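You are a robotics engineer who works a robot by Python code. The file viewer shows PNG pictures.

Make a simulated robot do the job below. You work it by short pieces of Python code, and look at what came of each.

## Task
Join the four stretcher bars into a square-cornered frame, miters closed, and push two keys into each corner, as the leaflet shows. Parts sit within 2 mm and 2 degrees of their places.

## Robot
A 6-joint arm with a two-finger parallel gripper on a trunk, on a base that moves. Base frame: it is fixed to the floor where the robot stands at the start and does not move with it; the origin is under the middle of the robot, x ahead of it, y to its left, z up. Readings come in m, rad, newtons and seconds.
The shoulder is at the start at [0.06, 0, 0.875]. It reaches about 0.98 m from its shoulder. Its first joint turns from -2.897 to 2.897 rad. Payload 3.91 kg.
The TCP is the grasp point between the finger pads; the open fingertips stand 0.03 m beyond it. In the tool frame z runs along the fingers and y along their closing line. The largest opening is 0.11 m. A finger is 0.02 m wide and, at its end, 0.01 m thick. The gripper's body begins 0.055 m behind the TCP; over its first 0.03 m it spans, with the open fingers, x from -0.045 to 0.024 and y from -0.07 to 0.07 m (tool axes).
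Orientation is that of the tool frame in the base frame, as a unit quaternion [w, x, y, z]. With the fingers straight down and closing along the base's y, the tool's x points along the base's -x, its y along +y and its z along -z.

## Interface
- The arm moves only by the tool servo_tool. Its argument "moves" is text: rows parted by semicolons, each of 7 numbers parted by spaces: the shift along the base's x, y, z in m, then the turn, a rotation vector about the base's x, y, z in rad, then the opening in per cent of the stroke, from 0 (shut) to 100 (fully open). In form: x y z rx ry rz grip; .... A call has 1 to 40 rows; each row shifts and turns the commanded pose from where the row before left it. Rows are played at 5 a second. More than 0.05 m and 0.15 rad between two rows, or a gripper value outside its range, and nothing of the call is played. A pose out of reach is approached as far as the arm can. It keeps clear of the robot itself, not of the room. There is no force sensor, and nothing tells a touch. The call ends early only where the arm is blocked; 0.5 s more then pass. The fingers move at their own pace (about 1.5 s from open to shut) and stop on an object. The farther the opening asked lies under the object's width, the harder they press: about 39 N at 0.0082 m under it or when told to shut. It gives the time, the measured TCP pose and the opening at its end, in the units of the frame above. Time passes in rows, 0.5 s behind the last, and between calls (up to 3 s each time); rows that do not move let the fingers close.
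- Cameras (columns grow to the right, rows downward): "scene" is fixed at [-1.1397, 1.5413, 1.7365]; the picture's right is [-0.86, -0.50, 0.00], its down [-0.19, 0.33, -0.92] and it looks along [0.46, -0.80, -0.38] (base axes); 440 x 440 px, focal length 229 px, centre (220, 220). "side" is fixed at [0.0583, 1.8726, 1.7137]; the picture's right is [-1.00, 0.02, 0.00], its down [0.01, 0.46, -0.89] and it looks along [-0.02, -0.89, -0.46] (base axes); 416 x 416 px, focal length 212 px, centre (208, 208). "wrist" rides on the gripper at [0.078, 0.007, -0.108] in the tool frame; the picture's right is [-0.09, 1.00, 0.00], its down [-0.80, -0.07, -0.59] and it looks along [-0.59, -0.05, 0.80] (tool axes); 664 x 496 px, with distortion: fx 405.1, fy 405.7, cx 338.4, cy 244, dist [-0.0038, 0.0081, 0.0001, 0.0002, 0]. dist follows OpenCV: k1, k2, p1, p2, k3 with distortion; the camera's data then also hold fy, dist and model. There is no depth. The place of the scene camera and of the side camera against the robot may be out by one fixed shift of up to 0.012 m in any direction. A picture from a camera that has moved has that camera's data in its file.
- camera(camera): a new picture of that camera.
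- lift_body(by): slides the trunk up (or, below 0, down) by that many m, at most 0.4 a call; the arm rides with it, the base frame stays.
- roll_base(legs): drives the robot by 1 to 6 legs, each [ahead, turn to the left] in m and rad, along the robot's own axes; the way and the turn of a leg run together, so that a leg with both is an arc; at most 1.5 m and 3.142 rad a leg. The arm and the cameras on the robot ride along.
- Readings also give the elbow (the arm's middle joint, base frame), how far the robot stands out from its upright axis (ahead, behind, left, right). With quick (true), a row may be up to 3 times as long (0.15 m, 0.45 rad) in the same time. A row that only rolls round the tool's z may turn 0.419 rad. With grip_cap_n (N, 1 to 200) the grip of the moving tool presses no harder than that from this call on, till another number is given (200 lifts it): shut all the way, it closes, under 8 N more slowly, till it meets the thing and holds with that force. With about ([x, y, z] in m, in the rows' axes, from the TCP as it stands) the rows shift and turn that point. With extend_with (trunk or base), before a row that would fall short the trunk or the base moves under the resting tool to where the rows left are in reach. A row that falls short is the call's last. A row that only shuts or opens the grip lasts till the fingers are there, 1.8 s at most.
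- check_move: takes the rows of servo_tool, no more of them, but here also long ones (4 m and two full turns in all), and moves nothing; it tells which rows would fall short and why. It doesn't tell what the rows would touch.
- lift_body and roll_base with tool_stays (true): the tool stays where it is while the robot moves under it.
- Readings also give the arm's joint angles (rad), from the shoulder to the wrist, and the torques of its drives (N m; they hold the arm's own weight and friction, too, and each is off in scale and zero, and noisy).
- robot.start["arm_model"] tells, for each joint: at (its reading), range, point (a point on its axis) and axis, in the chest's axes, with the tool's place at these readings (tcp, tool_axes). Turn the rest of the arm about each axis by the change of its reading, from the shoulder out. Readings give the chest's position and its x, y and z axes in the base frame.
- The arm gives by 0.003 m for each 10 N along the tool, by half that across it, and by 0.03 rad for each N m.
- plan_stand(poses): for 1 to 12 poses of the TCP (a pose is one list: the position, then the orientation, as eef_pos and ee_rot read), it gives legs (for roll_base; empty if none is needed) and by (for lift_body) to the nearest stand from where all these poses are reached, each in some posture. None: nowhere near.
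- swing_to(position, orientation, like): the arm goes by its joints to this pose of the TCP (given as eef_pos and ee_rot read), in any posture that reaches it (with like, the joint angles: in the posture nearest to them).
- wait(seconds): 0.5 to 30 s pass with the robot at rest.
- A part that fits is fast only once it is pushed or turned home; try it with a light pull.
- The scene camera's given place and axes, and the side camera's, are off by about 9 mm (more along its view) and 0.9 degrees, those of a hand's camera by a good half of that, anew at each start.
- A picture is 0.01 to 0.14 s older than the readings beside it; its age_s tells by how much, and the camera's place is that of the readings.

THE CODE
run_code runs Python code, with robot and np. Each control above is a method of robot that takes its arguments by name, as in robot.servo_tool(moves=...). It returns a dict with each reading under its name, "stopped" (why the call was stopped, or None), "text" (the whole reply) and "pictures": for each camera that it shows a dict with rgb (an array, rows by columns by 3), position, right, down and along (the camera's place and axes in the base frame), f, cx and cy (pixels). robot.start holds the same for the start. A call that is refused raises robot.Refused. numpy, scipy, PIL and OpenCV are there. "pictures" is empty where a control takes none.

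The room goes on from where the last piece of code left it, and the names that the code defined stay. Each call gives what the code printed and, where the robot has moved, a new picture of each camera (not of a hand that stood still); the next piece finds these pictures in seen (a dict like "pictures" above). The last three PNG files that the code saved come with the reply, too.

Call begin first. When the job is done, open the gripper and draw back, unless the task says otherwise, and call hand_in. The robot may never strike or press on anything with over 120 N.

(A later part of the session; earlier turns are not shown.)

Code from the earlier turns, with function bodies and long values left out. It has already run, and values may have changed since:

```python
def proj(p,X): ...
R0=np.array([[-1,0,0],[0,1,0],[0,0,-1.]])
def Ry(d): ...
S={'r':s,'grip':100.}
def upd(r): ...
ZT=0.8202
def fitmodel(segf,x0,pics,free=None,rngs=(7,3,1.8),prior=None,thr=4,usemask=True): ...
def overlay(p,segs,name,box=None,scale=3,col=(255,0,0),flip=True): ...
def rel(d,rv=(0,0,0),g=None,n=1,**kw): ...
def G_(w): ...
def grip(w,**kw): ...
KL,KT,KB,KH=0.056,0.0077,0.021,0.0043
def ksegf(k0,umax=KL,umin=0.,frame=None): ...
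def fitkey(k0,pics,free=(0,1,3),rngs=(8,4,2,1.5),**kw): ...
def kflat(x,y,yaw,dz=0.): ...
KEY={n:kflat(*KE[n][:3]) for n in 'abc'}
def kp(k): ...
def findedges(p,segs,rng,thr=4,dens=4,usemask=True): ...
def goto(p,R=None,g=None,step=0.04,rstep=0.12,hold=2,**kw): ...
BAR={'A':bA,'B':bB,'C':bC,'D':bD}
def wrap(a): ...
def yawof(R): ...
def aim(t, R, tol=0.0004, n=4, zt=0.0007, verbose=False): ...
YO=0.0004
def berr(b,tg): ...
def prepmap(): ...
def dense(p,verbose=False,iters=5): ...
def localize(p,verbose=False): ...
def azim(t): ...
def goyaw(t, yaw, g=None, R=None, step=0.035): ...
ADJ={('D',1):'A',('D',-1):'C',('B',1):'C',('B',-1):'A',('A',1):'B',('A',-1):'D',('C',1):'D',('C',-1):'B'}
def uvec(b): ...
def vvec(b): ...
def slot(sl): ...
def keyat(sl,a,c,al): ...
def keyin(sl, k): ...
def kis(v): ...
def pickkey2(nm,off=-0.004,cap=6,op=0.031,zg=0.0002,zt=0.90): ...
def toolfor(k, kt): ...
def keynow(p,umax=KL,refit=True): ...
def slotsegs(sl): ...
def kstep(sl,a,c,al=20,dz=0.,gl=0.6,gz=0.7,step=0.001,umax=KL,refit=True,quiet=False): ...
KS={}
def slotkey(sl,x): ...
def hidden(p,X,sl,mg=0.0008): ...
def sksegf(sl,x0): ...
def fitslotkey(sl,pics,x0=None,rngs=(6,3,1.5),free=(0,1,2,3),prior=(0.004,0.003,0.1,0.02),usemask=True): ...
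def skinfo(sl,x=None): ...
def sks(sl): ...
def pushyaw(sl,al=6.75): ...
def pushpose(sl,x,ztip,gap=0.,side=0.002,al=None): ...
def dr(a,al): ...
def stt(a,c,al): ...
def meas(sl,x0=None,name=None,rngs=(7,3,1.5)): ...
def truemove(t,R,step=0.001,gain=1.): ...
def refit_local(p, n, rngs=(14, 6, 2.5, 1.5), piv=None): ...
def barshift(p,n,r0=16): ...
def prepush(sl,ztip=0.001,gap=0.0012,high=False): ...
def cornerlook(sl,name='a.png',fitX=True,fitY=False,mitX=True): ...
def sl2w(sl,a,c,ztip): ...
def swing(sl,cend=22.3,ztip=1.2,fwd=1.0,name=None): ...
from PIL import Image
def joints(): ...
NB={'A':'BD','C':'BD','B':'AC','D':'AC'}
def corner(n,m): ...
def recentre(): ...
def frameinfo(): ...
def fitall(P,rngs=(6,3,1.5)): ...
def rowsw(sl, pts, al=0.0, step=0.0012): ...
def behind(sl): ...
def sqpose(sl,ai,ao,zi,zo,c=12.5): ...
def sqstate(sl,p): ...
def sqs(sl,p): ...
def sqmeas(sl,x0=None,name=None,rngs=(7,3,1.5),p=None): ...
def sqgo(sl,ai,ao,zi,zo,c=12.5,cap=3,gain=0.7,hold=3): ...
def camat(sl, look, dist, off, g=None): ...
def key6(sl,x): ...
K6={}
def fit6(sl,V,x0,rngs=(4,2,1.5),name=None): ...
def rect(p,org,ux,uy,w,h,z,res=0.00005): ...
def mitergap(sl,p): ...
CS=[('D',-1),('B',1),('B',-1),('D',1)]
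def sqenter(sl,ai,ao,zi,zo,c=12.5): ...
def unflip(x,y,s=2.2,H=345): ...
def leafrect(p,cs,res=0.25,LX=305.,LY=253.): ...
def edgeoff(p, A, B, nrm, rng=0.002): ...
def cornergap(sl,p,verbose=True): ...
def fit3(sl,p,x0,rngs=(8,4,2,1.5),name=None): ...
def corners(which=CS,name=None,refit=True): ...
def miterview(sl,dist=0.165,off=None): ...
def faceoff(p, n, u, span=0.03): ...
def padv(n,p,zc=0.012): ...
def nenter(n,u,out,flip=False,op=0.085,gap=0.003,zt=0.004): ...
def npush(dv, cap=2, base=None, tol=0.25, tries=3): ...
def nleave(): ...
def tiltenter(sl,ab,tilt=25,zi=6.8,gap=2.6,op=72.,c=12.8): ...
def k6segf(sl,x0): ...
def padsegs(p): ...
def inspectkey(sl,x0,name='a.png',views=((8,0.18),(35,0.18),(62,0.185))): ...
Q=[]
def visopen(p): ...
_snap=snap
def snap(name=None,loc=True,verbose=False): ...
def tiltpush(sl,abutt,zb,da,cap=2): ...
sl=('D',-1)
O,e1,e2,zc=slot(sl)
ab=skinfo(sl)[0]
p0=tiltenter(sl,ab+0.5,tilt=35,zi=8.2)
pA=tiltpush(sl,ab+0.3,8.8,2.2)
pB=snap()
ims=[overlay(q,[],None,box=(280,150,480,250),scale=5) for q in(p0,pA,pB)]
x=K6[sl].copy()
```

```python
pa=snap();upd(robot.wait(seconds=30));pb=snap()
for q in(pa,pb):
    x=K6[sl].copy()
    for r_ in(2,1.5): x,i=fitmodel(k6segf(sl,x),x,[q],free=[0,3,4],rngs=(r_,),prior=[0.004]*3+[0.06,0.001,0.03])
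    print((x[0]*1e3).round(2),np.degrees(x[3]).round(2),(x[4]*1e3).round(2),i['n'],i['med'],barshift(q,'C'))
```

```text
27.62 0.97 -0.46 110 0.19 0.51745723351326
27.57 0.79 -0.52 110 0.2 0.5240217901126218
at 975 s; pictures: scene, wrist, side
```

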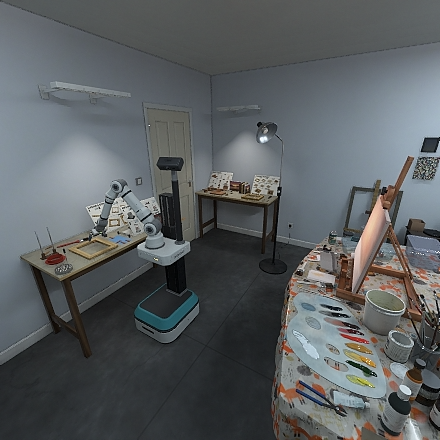

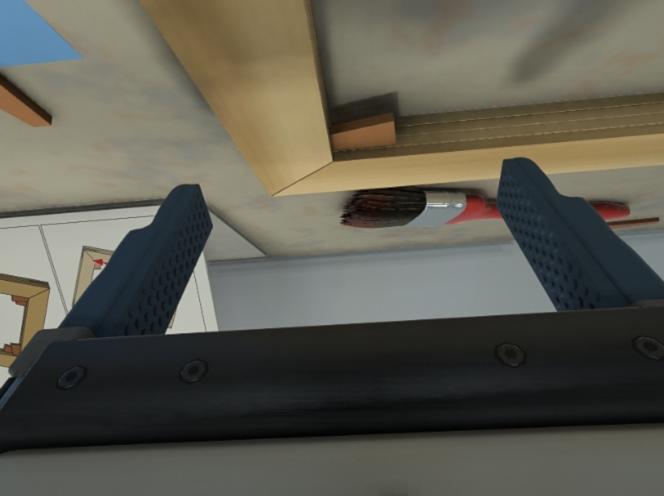

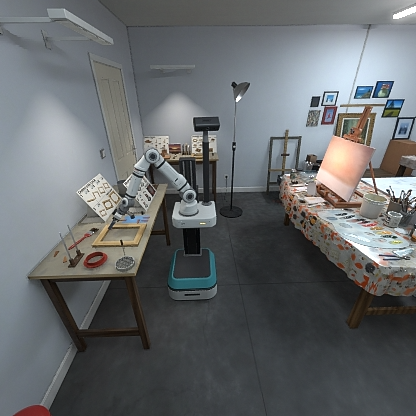

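```python
def topdrag(sl,back,press=1.2,a0=-4.5,ztop=13.95):
    O,e1,e2,zc=slot(sl);t,R,op=sqpose(sl,a0,a0+49,ztop+1.0,ztop+1.0-4.3,13.0)
    goto([S['cp'][0],S['cp'][1],max(S['cp'][2],0.895)],hold=0);goyaw(t+[0,0,0.02],yawof(R),g=G_(op-0.004),R=R);grip(op+0.0005,grip_cap_n=10);p=snap();bb=S['cp']-p['t']
    goto(t+bb+[0,0,0.002],step=0.008);p=aim(t,R,tol=0.0008,zt=0.0005,n=3);s_=sqstate(sl,p);print('  over',sqs(sl,p))
    rel((0,0,-(s_[2]-ztop+press)/1000),n=2);p=snap();print('  down',sqs(sl,p));p0=p
    grip(p['open']+2*back/1000+0.0005,grip_cap_n=10);p=snap();print('  back',sqs(sl,p));rel((0,0,0.004),n=1);rel((0,0,0.025),n=2);return p0,p
p0,p1=topdrag(sl,4.0)
ims=[overlay(q,[],None,box=(280,150,480,250),scale=5) for q in(p0,p1)];Image.fromarray(np.vstack(ims)).save('b.png')
x=K6[sl].copy();x[0]-=0.003;x[3]=0.033;V=inspectkey(sl,x)
```

```text
over inner a -4.5 c 13.0 z 15.3 | outer a 45.0 c 13.0 z 11.3 | op 49.7
  down inner a -4.3 c 12.8 z 13.6 | outer a 45.0 c 12.8 z 9.6 | op 49.5
  back inner a -8.1 c 12.7 z 13.5 | outer a 49.2 c 13.1 z 8.7 | op 57.5
X [-0.67, -0.56, -0.41] Y [0.63, 0.65, 0.79] [52, 93, 39]
('D', -1) X in/out -0.53 -0.66  Y in/out 0.86 0.81 line [0.51 0.49 0.41] gap [0.45 0.46 0.41] => D out by -0.35, C out by 0.97
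('D', -1) tip a 25.98 c -0.79 ang 6.87 droop 1.92 dz -0.66 roll 0.38 | near butt a -30.41 c -0.69 242 0.21 sd [0.06 0.21 4.75 4.87 0.09 3.4 ]
at 990 s; pictures: scene, wrist, side, b.png, a.png
```

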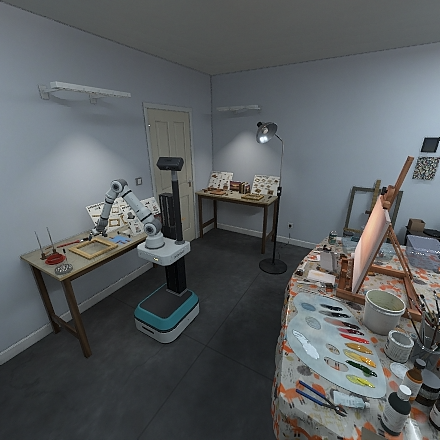

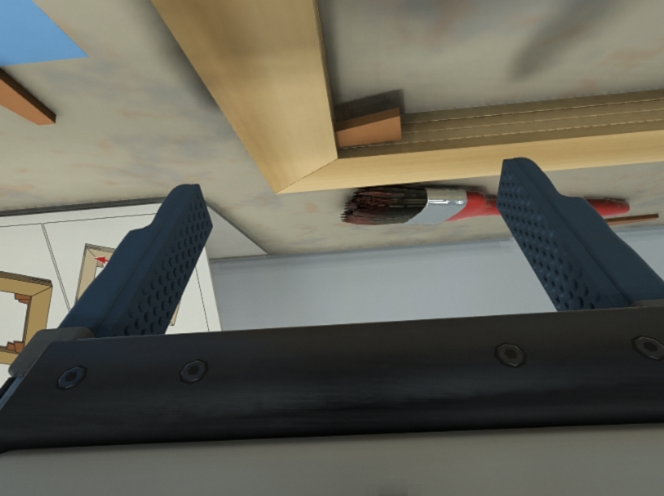

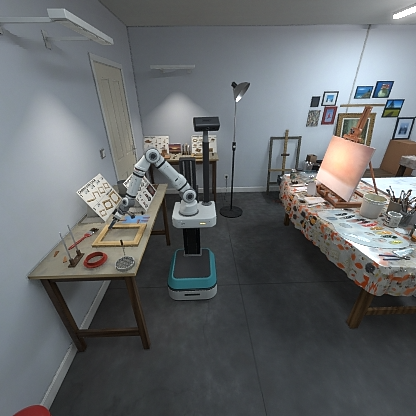

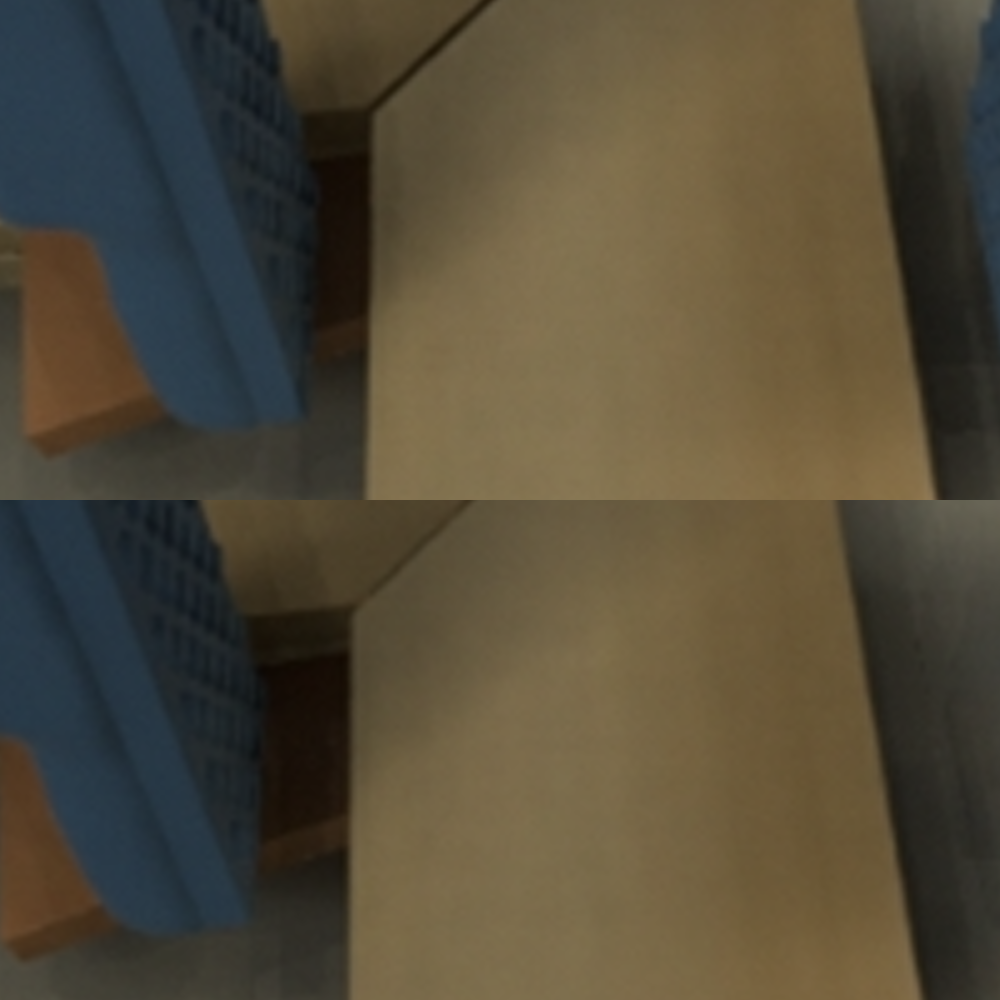

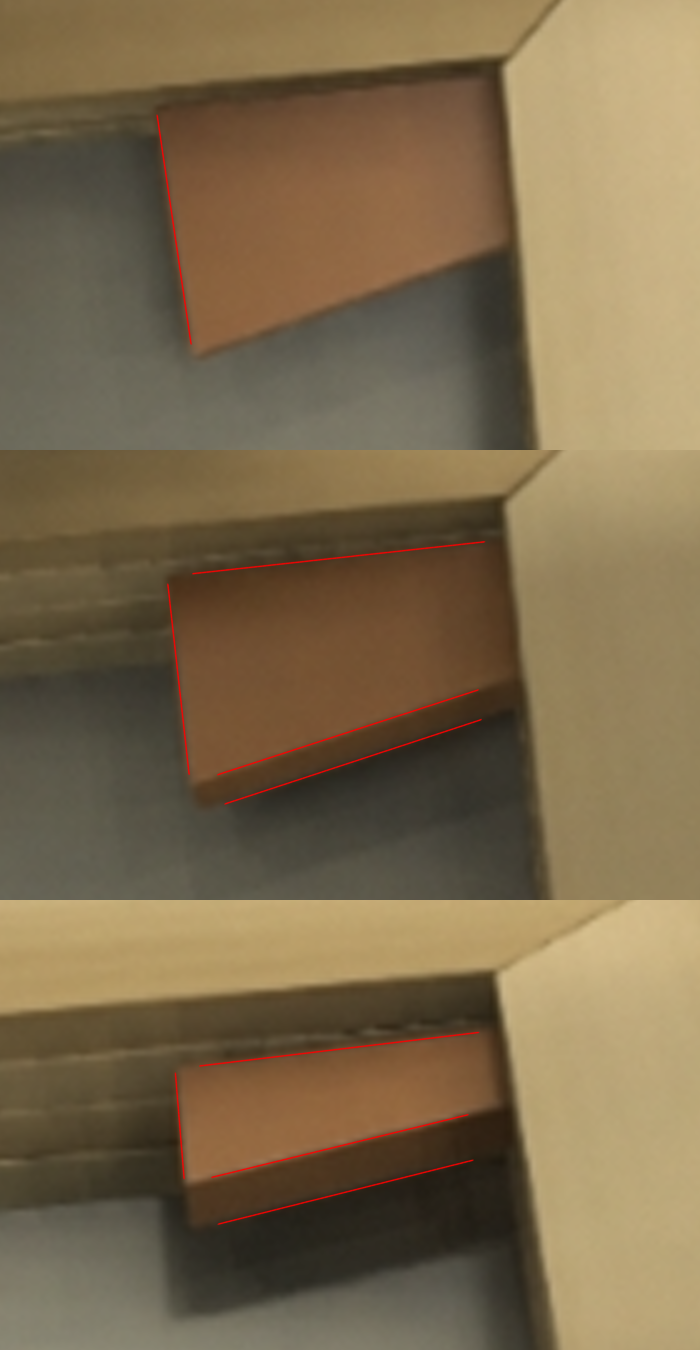

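```python
def setcorner(c_,p,r0=8):
    for n in(c_[0],ADJ[c_]):
        d=barshift(p,n,r0=r0)/1000
        if not np.isfinite(d): continue
        b=BAR[n].copy();m=[k for k in NB[n] if k not in(c_[0],ADJ[c_])][0];far=corner(n,m);near=corner(n,[k for k in NB[n] if k!=m][0])
        new=near+vvec(b)*d;b[:2]=(new+far)/2;dd=(new-far)*np.sign((new-far)@uvec(b));b[2]+=wrap(np.arctan2(dd[1],dd[0])-b[2]);BAR[n]=b
    recentre()
setcorner(sl,V[0]);x=K6[sl].copy();x[0]+=0.0006;x[1]=0;x=fit6(sl,V,x,rngs=(2,1.5))
def faredge(sl,a):
    O,e1,e2,zc=slot(sl);top,_=key6(sl,K6[sl]);A,B=[np.array([(q[:2]-O)@e1,(q[:2]-O)@e2])*1e3 for q in top[1:3]];return A[1]+(a-A[0])*(B[1]-A[1])/(B[0]-A[0])
print(faredge(sl,-12.5))
def sidedrag(sl,back,ao=-12.3):
    O,e1,e2,zc=slot(sl);ce=faredge(sl,ao)
    p=sqenter(sl,ao-80,ao,3.0,3.0,c=ce+12.5)
    for it in range(4):
        s_=sqstate(sl,p);e=s_[4]-10-faredge(sl,s_[3]);print('  ',sqs(sl,p),'edge gap %.2f'%e)
        if e<0.45: break
        rel(np.r_[-e2*(e-0.1)/1000,0]+np.r_[e1*(ao-s_[3])/1000*0.5,0],n=2 if e>1.5 else 1);p=snap()
    tr=max(e,0)/0.24+back;grip(p['open']-2*tr/1000-0.0005,grip_cap_n=2);p=snap();print('  ',sqs(sl,p),barshift(p,sl[0]),barshift(p,ADJ[sl]));return p
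p=sidedrag(sl,3.2)
x=K6[sl].copy();x[0]-=0.002;x=fit3(sl,p,x,rngs=(8,4,2,1.5),name='a.png')
```

```text
('D', -1) tip a 26.63 c -0.00 ang 7.06 droop 1.73 dz -0.55 roll 1.03 | near butt a -29.77 c 0.28 263 0.17 sd [0.05 0.16 3.91 4.86 0.09 3.39]
17.454182445086506
   inner a -92.9 c 30.7 z 2.9 | outer a -12.8 c 30.2 z 3.2 | op 80.1 edge gap 2.64
   inner a -92.6 c 28.1 z 2.9 | outer a -12.5 c 27.6 z 3.2 | op 80.1 edge gap 0.13
   inner a -87.8 c 28.1 z 2.5 | outer a -17.4 c 27.6 z 2.8 | op 70.4 0.008619682671267356 0.5719837962597799
   key a 25.55 c -0.21 ang 6.31 | near butt a -30.84 c -0.67 55 0.16
at 997 s; pictures: scene, wrist, side, a.png
```

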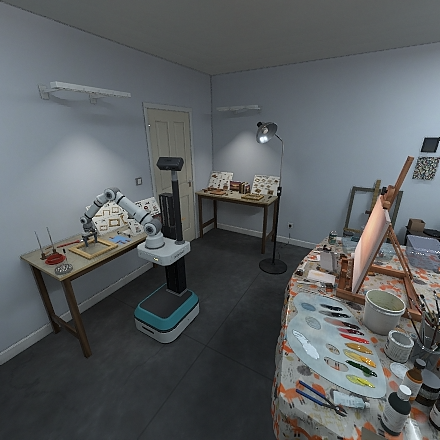

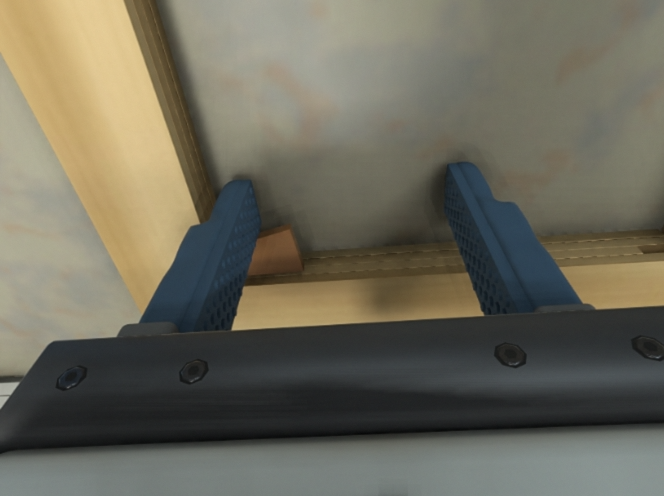

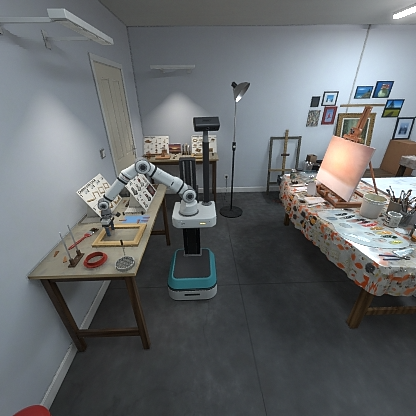

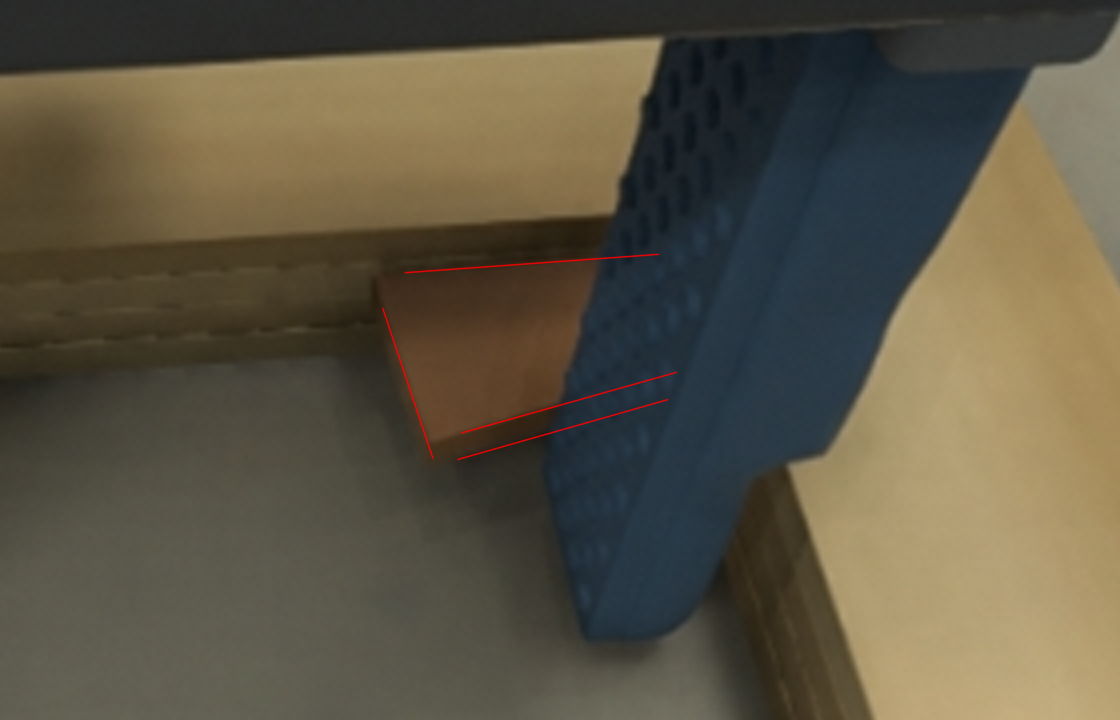

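```python
grip(p['open']-0.008-0.0005,grip_cap_n=10);p=snap();print(sqs(sl,p),barshift(p,sl[0]),barshift(p,ADJ[sl]))
rel(np.r_[e2*0.004,0.001],n=2);rel((0,0,0.035),n=3)
for cap in(200,10,5,3):
    out=[]
    for w in(0.0745,0.072,0.0693,0.0668):
        grip(0.080,grip_cap_n=200);grip(w,grip_cap_n=cap);q=_snap(loc=False);q['t'],q['Rt']=q['tm'],q['Rm'];v=visopen(q);out.append(round(float(v[1]-v[0]-1.4-w*1e3),2))
    print(cap,out)
x=K6[sl].copy();x[0]=0.0235;x[1]=-0.0007;V=inspectkey(sl,x)
```

```text
inner a -84.6 c 27.9 z 2.2 | outer a -20.7 c 27.5 z 2.5 | op 63.9 -0.2593863346795654 0.9348006442283417
200 [0.04, -0.42, 0.3, -0.22]
10 [2.01, 1.53, 1.17, 0.69]
5 [0.94, 0.46, 1.62, 1.16]
3 [-1.57, 0.89, 0.37, 0.77]
X [-0.51, -0.41, -0.25] Y [1.03, 1.07, 1.18] [58, 86, 36]
('D', -1) X in/out -0.37 -0.45  Y in/out 1.29 1.24 line [1.03 1.02 0.98] gap [0.77 0.82 0.76] => D out by -0.88, C out by 1.98
('D', -1) tip a 23.15 c -1.73 ang 6.99 droop 1.87 dz -0.83 roll 0.01 | near butt a -33.24 c -1.52 268 0.21 sd [0.06 0.19 4.64 4.81 0.09 3.29]
at 1031 s; pictures: scene, wrist, side, a.png
```

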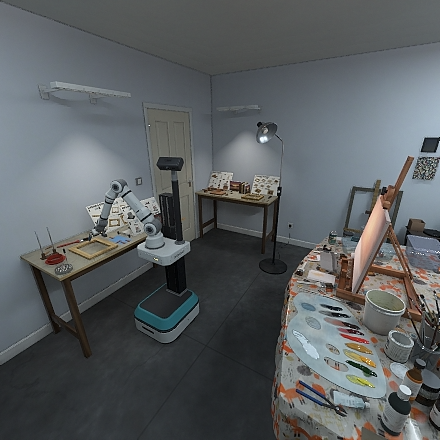

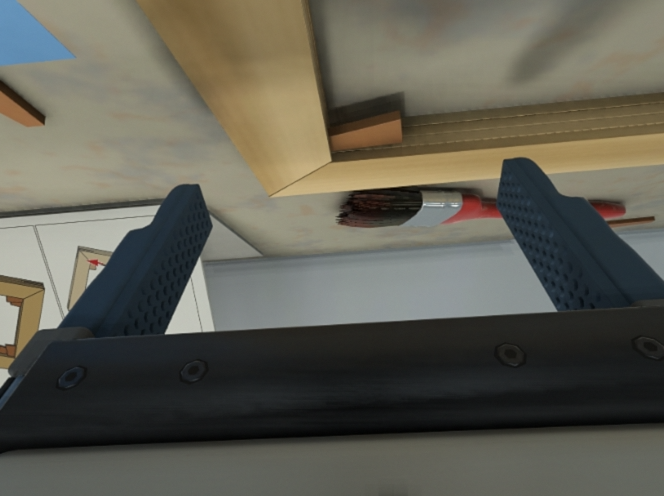

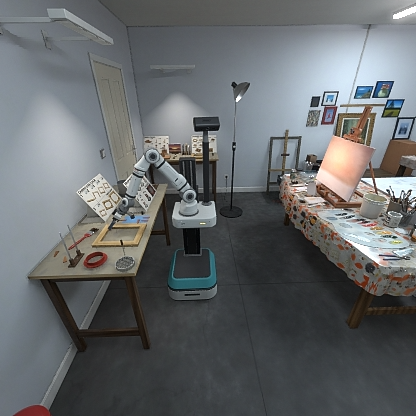

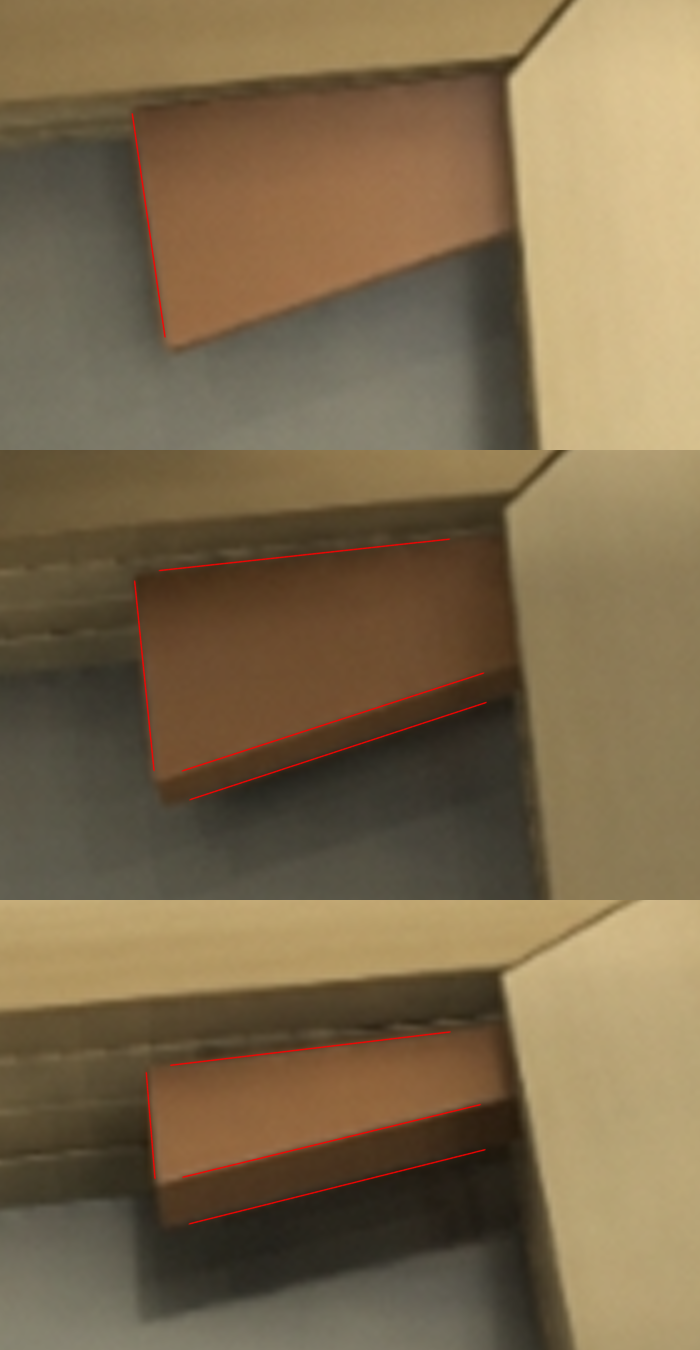

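```python
def gq(w):
    # nearest opening that the gripper can really take (mm)
    return 66.6+0.99*np.round((w-66.6)/0.99)
def xface(sl,p,c0,c1):
    O,e1,e2,zc=slot(sl);return edgeoff(p,O+0.038*e1+c0/1e3*e2,O+0.038*e1+c1/1e3*e2,e1,0.004)
def nudge(sl,dv,c=None,leave=True,quiet=False):
    # move slot sl's bar at this corner by dv mm (outward positive), by finger travel alone
    O,e1,e2,zc=slot(sl);c=(48 if dv>0 else 13.5) if c is None else c
    ai,ao=(-3.5,58.5) if dv>0 else(-50.5,41.5)
    t,R,op=sqpose(sl,ai,ao,4.5,4.5,c)
    goto([S['cp'][0],S['cp'][1],max(S['cp'][2],0.89)],hold=0);goyaw(np.r_[t[:2],0.885],yawof(R),g=G_(op),R=R,);grip(op,grip_cap_n=200);p=snap();bb=S['cp']-p['t']
    goto(t+bb+[0,0,0.001],step=0.01);p=snap();f0=xface(sl,p,c+16,c+36);s_=sqstate(sl,p)
    L=BAR[sl[0]][3]*1e3-38;k=(L*0.85-c-19)/(L*0.85);want=dv*k
    tr=(f0+want-s_[0]) if dv>0 else(s_[3]-38-f0-want);w=gq(p['open']*1e3-2*tr)
    grip(w/1e3);p=snap();f1=xface(sl,p,c+16,c+36)
    if not quiet: print('  nudge',sl,'want %.2f at the finger, moved %.2f; op %.1f/%.1f'%(want,f1-f0,w,p['open']*1e3),p['nm'])
    if leave: grip(w/1e3+0.007);rel((0,0,0.035),n=3)
    return p
setcorner(sl,V[0]);x=K6[sl].copy();x[0]+=0.0005;x[1]+=0.001;K6[sl]=x;KS[sl]=x[:4].copy()
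goto([0.70,0.57,0.91],R0)
nudge(('D',-1),0.8);nudge(('C',1),-1.3);nudge(('D',1),-1.0);nudge(('C',-1),0.8,c=16);nudge(('B',1),-0.7)
g=corners(CS,'a.png');frameinfo()
```

```text
nudge ('D', -1) want 0.56 at the finger, moved 0.24; op 53.7/53.6 36
  nudge ('C', 1) want -1.07 at the finger, moved -1.08; op 81.4/82.1 32
  nudge ('D', 1) want -0.86 at the finger, moved -1.14; op 82.4/81.8 14
  nudge ('C', -1) want 0.65 at the finger, moved 0.94; op 54.7/54.8 27
  nudge ('B', 1) want -0.60 at the finger, moved -0.36; op 86.4/86.3 37
('D', -1) X in/out 0.22 0.24  Y in/out -0.10 -0.25 line [0.34 0.49 0.5 ] gap [0.51 0.42 0.48] => D out by -0.30, C out by 0.96
('B', 1) X in/out 0.14 -0.21  Y in/out 0.25 0.11 line [ 0.04 -0.01 -0.09] gap [1.   0.87 0.9 ] => B out by 0.68, C out by 0.62
('B', -1) X in/out 0.15 -0.05  Y in/out 0.20 -0.06 line [-0.18 -0.23 -0.22] gap [0.46 0.2  0.32] => B out by 0.53, A out by -0.07
('D', 1) X in/out -0.12 -0.28  Y in/out -0.04 -0.15 line [-0.08  0.09 -0.01] gap [0.34 0.34 0.24] => D out by 0.22, A out by 0.21
inner lengths {'A': np.float64(177.75), 'B': np.float64(228.53), 'C': np.float64(177.38), 'D': np.float64(229.44)} angle errors {'DC': np.float64(-0.21), 'DA': np.float64(0.08), 'BC': np.float64(-0.31), 'BA': np.float64(-0.01)}
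{'A': (array([543.17, 611.82]), np.float64(89.6)), 'B': (array([658.06, 699.86]), np.float64(-0.42)), 'C': (array([772.15, 610.34]), np.float64(269.89)), 'D': (array([657.27, 522.3 ]), np.float64(179.68))}
at 1092 s; pictures: scene, wrist, side, a.png
```

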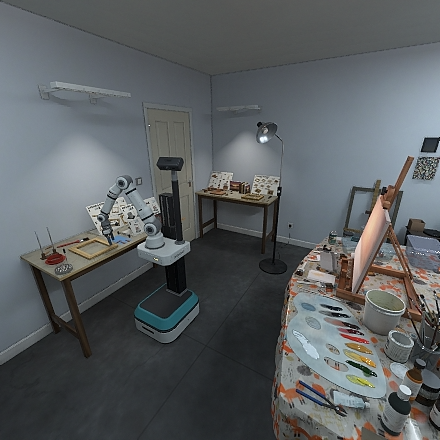

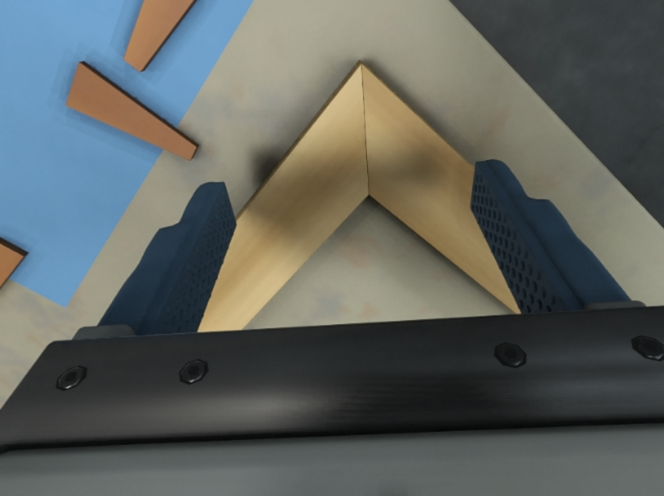

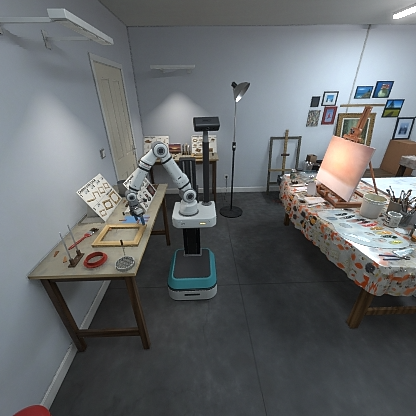

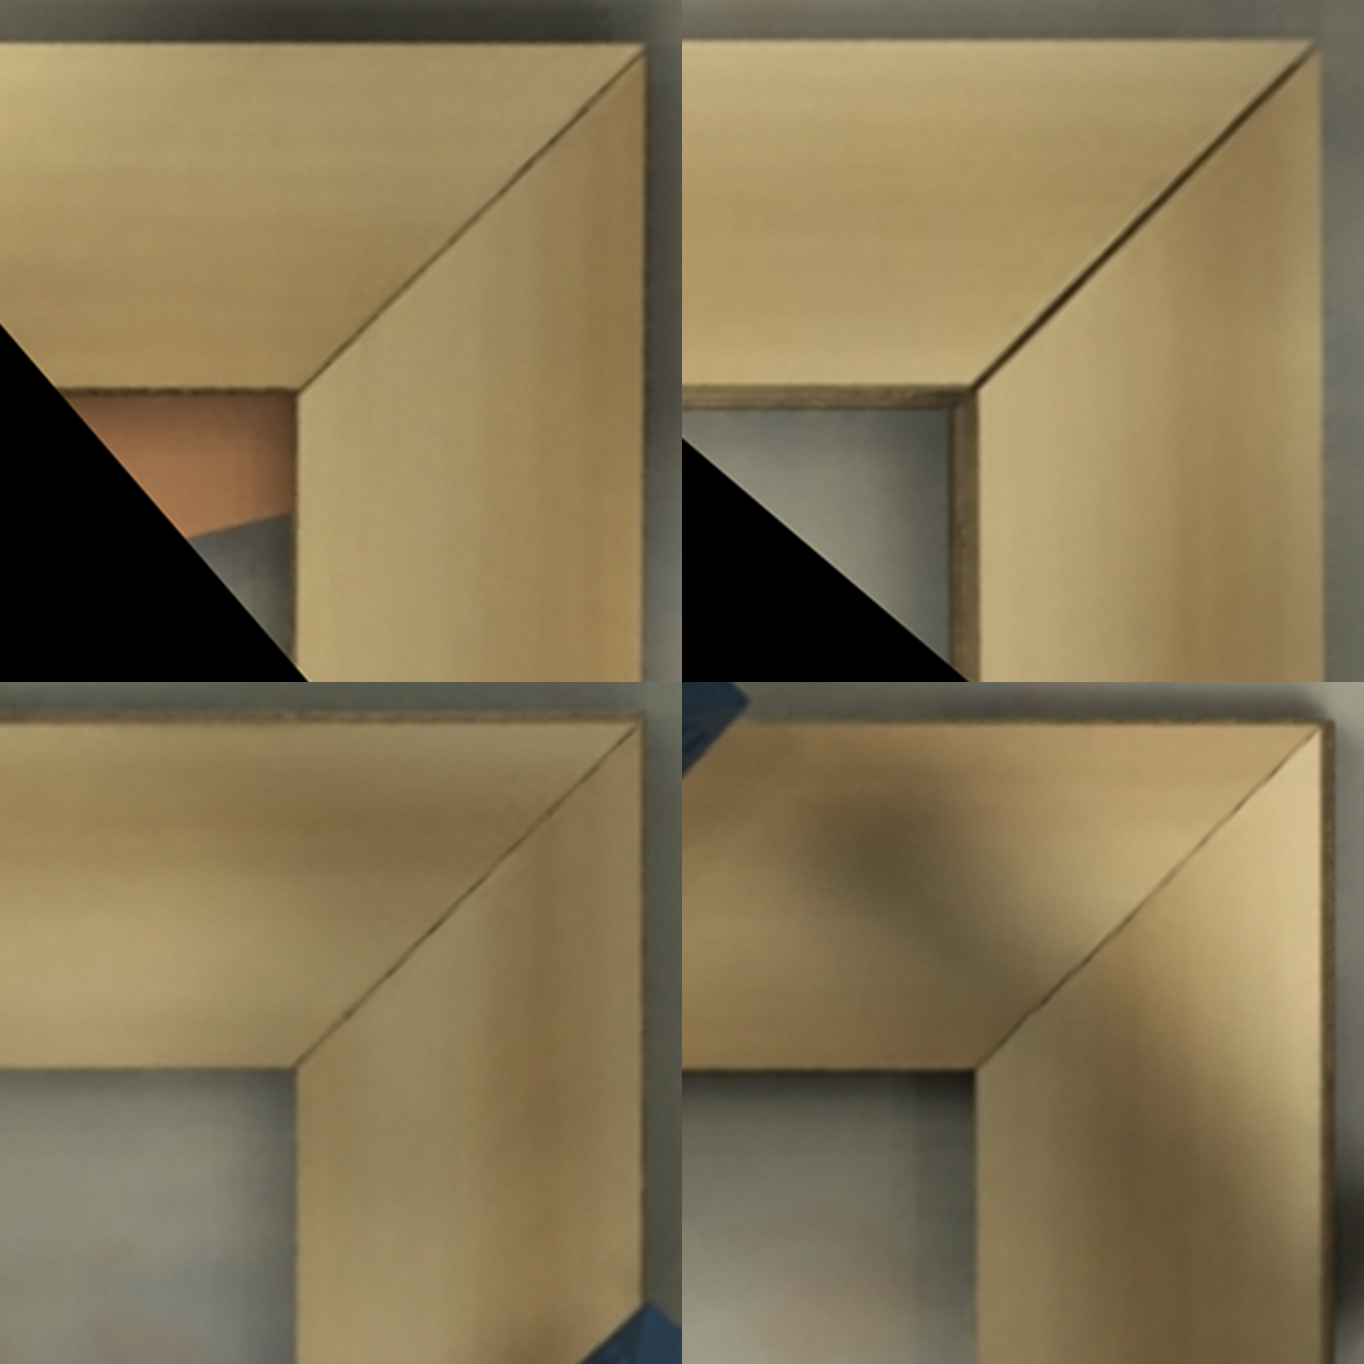

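```python
goto([0.60,0.50,0.95],R0,g=100);goto([0.64,0.42,1.02],Ry(8)@R0);p=snap('keys')
for nm,k in(('a',kflat(0.690,0.400,0,0.0002)),('b',kflat(0.509,0.3656,0.03,0.0004)),('e',kflat(0.511,0.413,0,0.0004)),('c',kflat(0.590,0.397,np.radians(97),0.0004))):
    try:
        k,i=fitkey(k,[p],rngs=(10,5,2.5,1.5));print(nm,kp(k),i['n'],i['med'])
        if i['n']>25 and i['med']<0.4: KEY[nm]=k
    except Exception as e: print(nm,'fail',e)
overlay(p,sum([ksegf(KEY[n])(KEY[n],p) for n in 'abec'],[]),'a.png',scale=2.2)
```

```text
a [690.2  399.88 822.85][-0.07  0.    0.  ] 41 0.22
b [509.14 365.61 823.05][1.57 0.   0.  ] 4 0.03
e [511.   413.   823.05][0. 0. 0.] 0 0.0
c [590.3  396.57 823.05][96.81  0.    0.  ] 48 0.08
at 1095 s; pictures: scene, wrist, side, a.png
```

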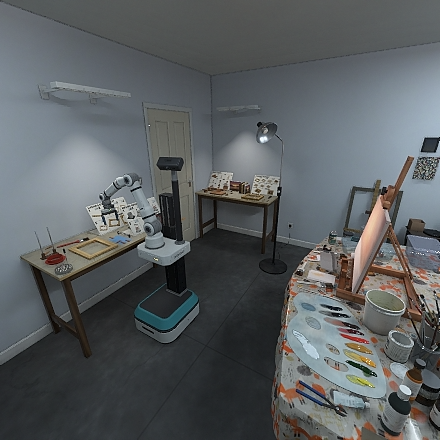

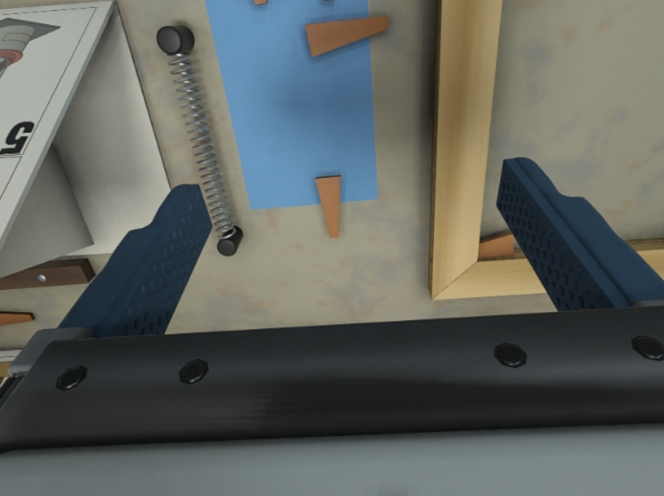

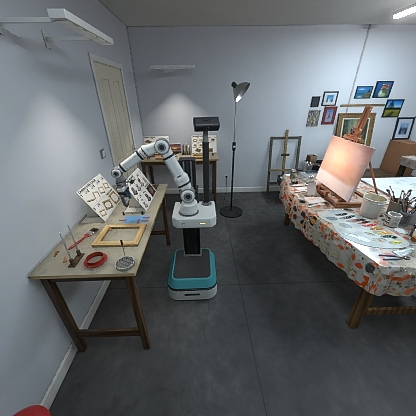

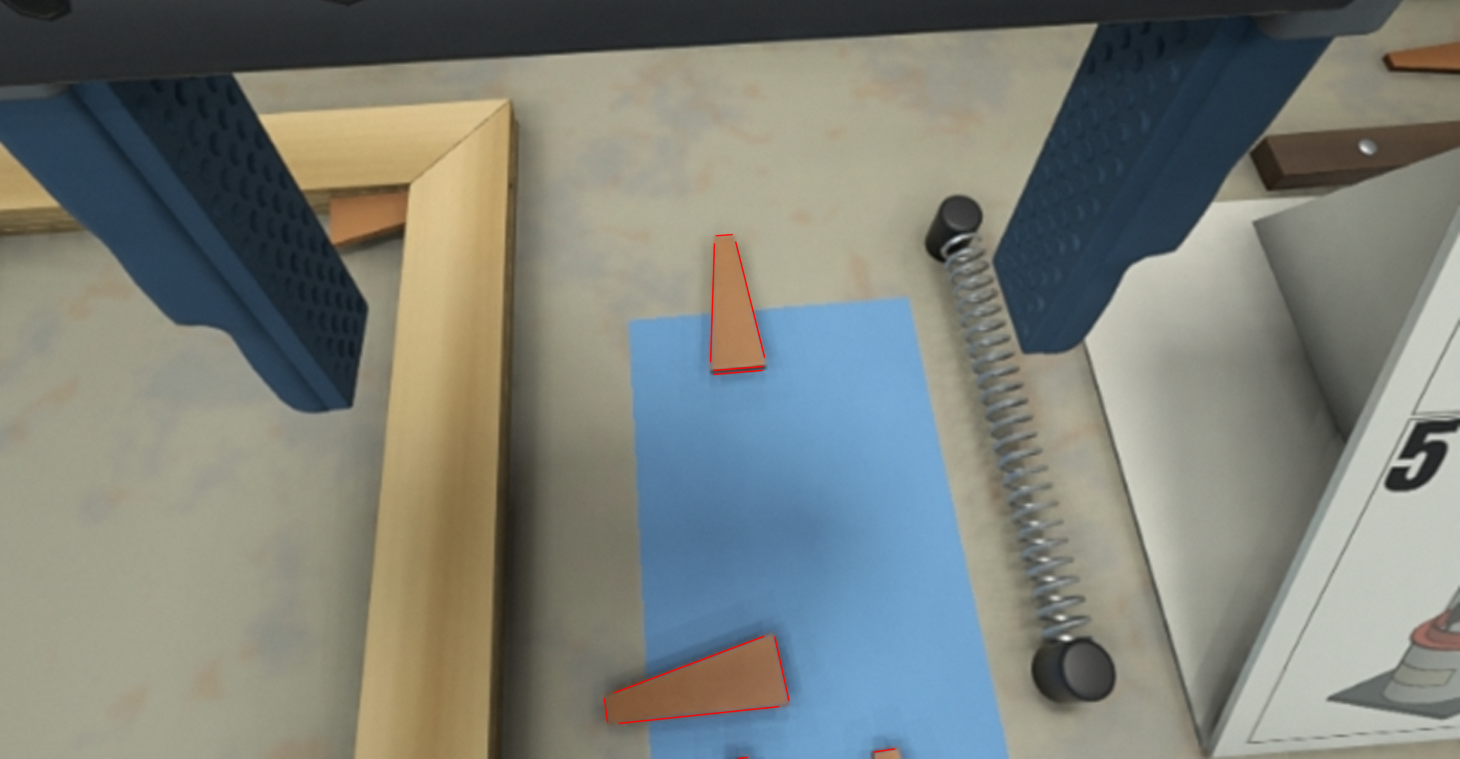

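```python
KEY['a'][2]=ZT+0.0003+KH/2+0.0004
goto([0.68,0.40,0.93],R0,g=G_(0.031))
p=pickkey2('a',zg=0.0005)
overlay(p,ksegf(S['kraw'],frame='tool')(S['kraw'],p),'a.png',box=(230,110,470,345),scale=4)
```

```text
pre [  3.84  -0.43 -27.71][0.32 0.06 0.22] free [  3.83  -0.41 -27.71][ 0.26 -0.7   0.22] z 0.56 75 0.22
held [  4.77   0.4  -27.9 ][-6.75 -0.12  0.22] 73 0.19 0.0201
at 1103 s; pictures: scene, wrist, side, a.png
```

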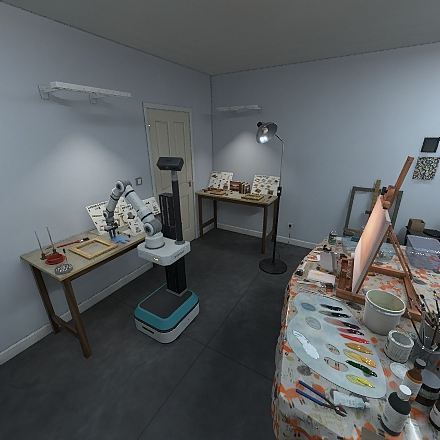

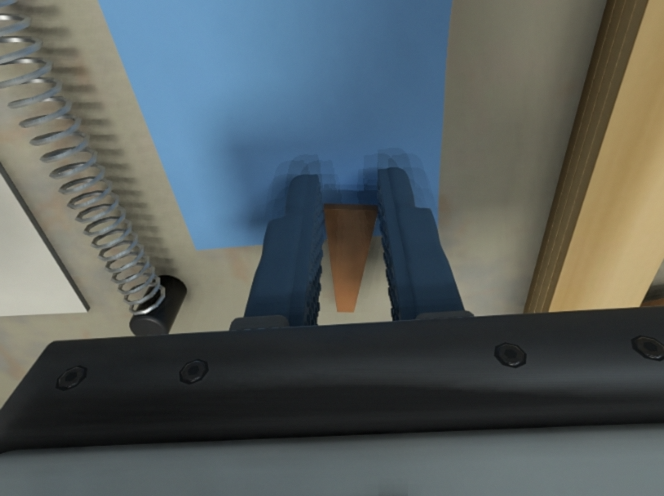

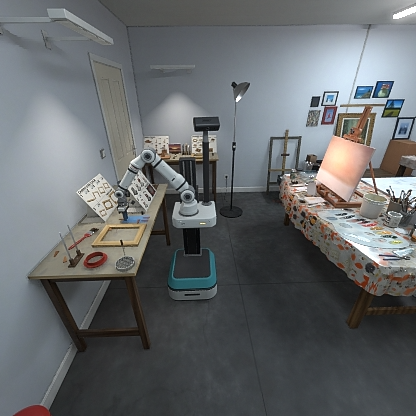

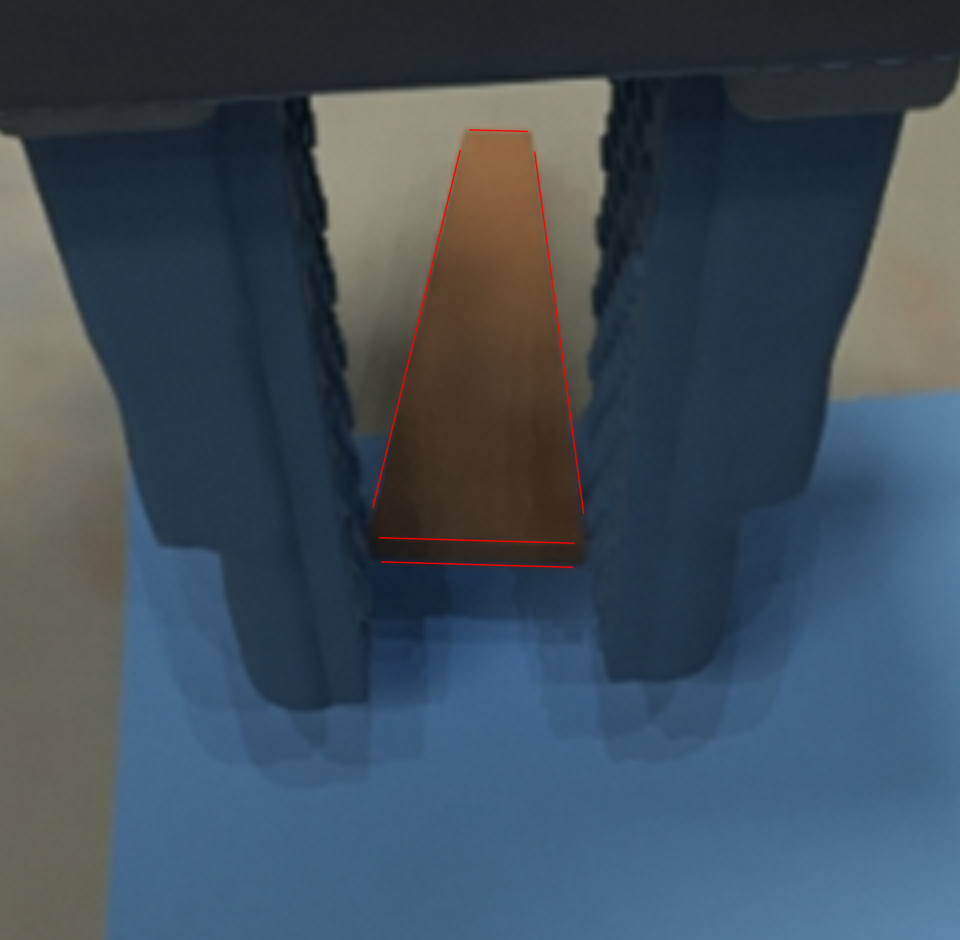

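```python
def approach(sl,al=20,a0=-0.012,c0=0.004,dz=0.):
    t,R=toolfor(keyat(sl,a0,c0,al),S['kt']);t=t+[0,0,dz/1e3]
    goto([S['cp'][0],S['cp'][1],0.90],step=0.015,hold=0);goyaw([t[0],t[1],0.895],yawof(R),step=0.03);p=snap()
    k=keynow(p);t,R=toolfor(keyat(sl,a0,c0,al),S['kt']);t=t+[0,0,dz/1e3];bb=S['cp']-p['t']
    goto(t+bb+[0,0,0.0015],R=R@p['Rt'].T@S['cR'],step=0.008);p=aim(t,R,tol=0.0008,zt=0.0006,n=3)
    v=keyin(sl,keynow(p));print(kis(v),'| X %.2f Y %.2f'%(barshift(p,sl[0]),barshift(p,ADJ[sl])),'pitch %.2f'%np.degrees(S['kt'][4]),p['nm'],'q7',p['q'][6]);return p
def kview(sl,name='a.png',umax=KL):
    p=S['p'];overlay(p,ksegf(S['kraw'],frame='tool',umax=umax)(S['kraw'],p)+slotsegs(sl),name,box=(250,190,450,335),scale=6)
sl=('D',1);p=approach(sl)
v=kstep(sl,-8,2.8,dz=-0.1);v=kstep(sl,-4.5,2.0,dz=-0.1);kview(sl)
```

```text
tip a -12.5 c 4.0 ang 20.6 dz 0.15 | butt a -67.3 c 17.5 dz 0.27 | X 0.18 Y 0.08 pitch -0.05 11 q7 2.349
tip a -7.9 c 3.4 ang 20.5 dz 0.78 | butt a -62.6 c 16.8 dz 0.92 | X 0.18 Y 0.09 | pitch -0.09 yaw -6.91 x 4.86
tip a -4.3 c 2.5 ang 20.5 dz 0.12 | butt a -59.1 c 15.9 dz 0.31 | X 0.16 Y 0.05 | pitch -0.14 yaw -6.88 x 4.87
at 1113 s; pictures: scene, wrist, side, a.png
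```

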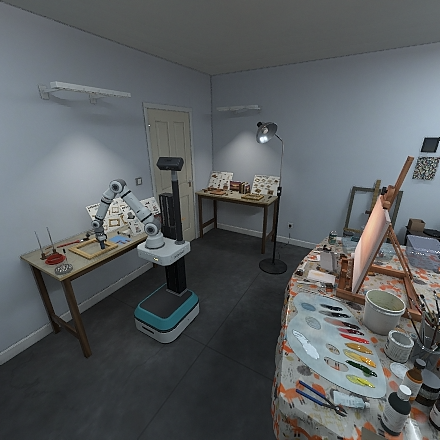

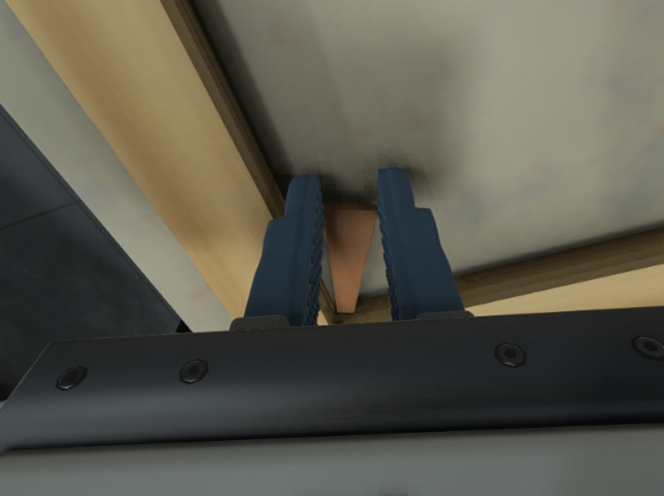

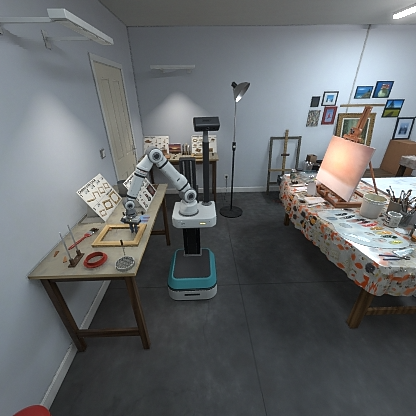

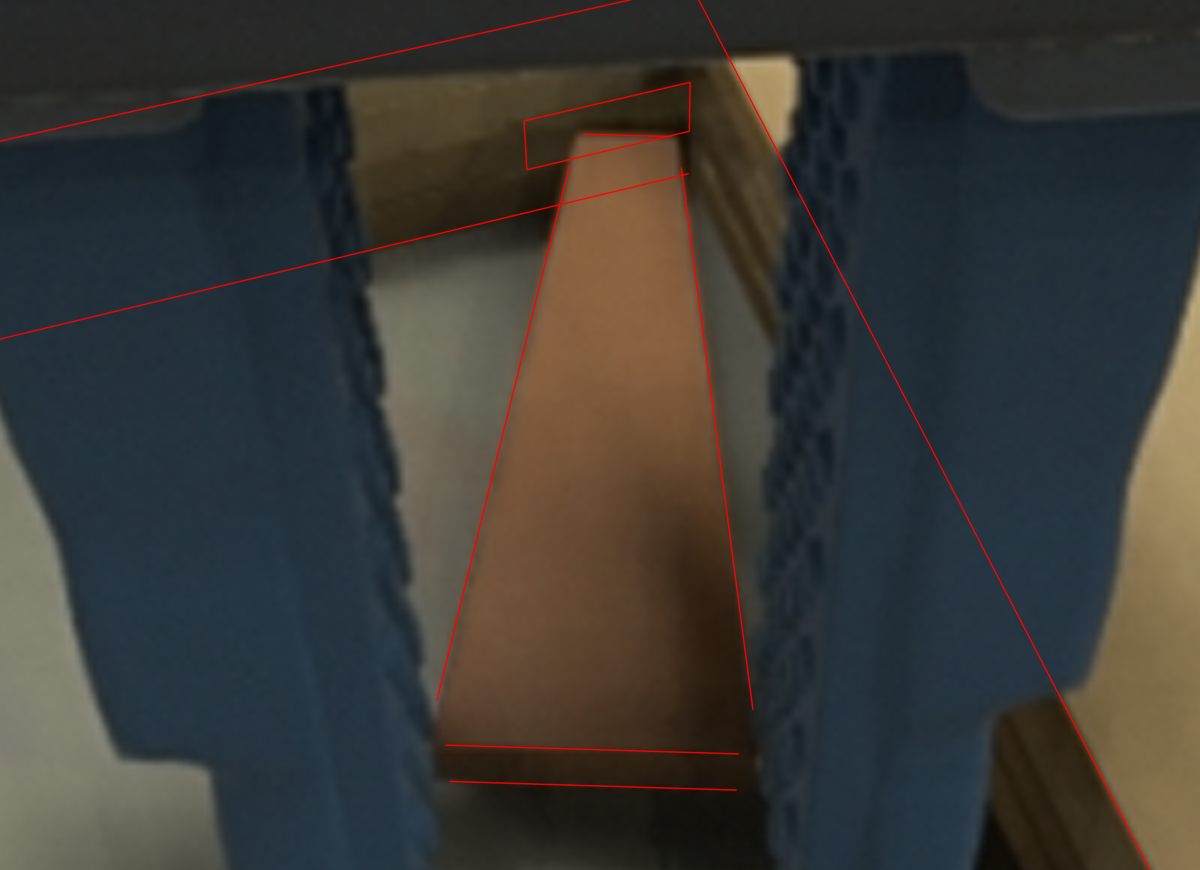

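```python
def enter(sl,steps=((-1.2,1.8,0.048,0.004),(1.5,1.5,0.044,0.0015),(4.8,1.1,0.04,0.0015),(8.0,0.8,0.038,0.0015)),dz=-0.1):
    x0=barshift(S['p'],sl[0]);y0=barshift(S['p'],ADJ[sl])
    for a,c,um,st_ in steps:
        v,sx,sy=kstep(sl,a,c,dz=dz,step=st_,umax=um)
        if abs(sx-x0)>0.6 or abs(sy-y0)>0.6: print('STOP: a bar moved');return False
    return True
ok=enter(sl);kview(sl,umax=0.04)
```

```text
tip a -1.7 c 2.0 ang 20.5 dz 0.13 | butt a -56.4 c 15.4 dz 0.33 | X 0.30 Y 0.06 | pitch -0.14 yaw -6.89 x 4.88
tip a 2.4 c 1.8 ang 20.5 dz -1.35 | butt a -52.3 c 15.2 dz -1.10 | X 1.03 Y 0.10 | pitch -0.14 yaw -6.95 x 4.87
STOP: a bar moved
at 1114 s; pictures: scene, wrist, side, a.png
```

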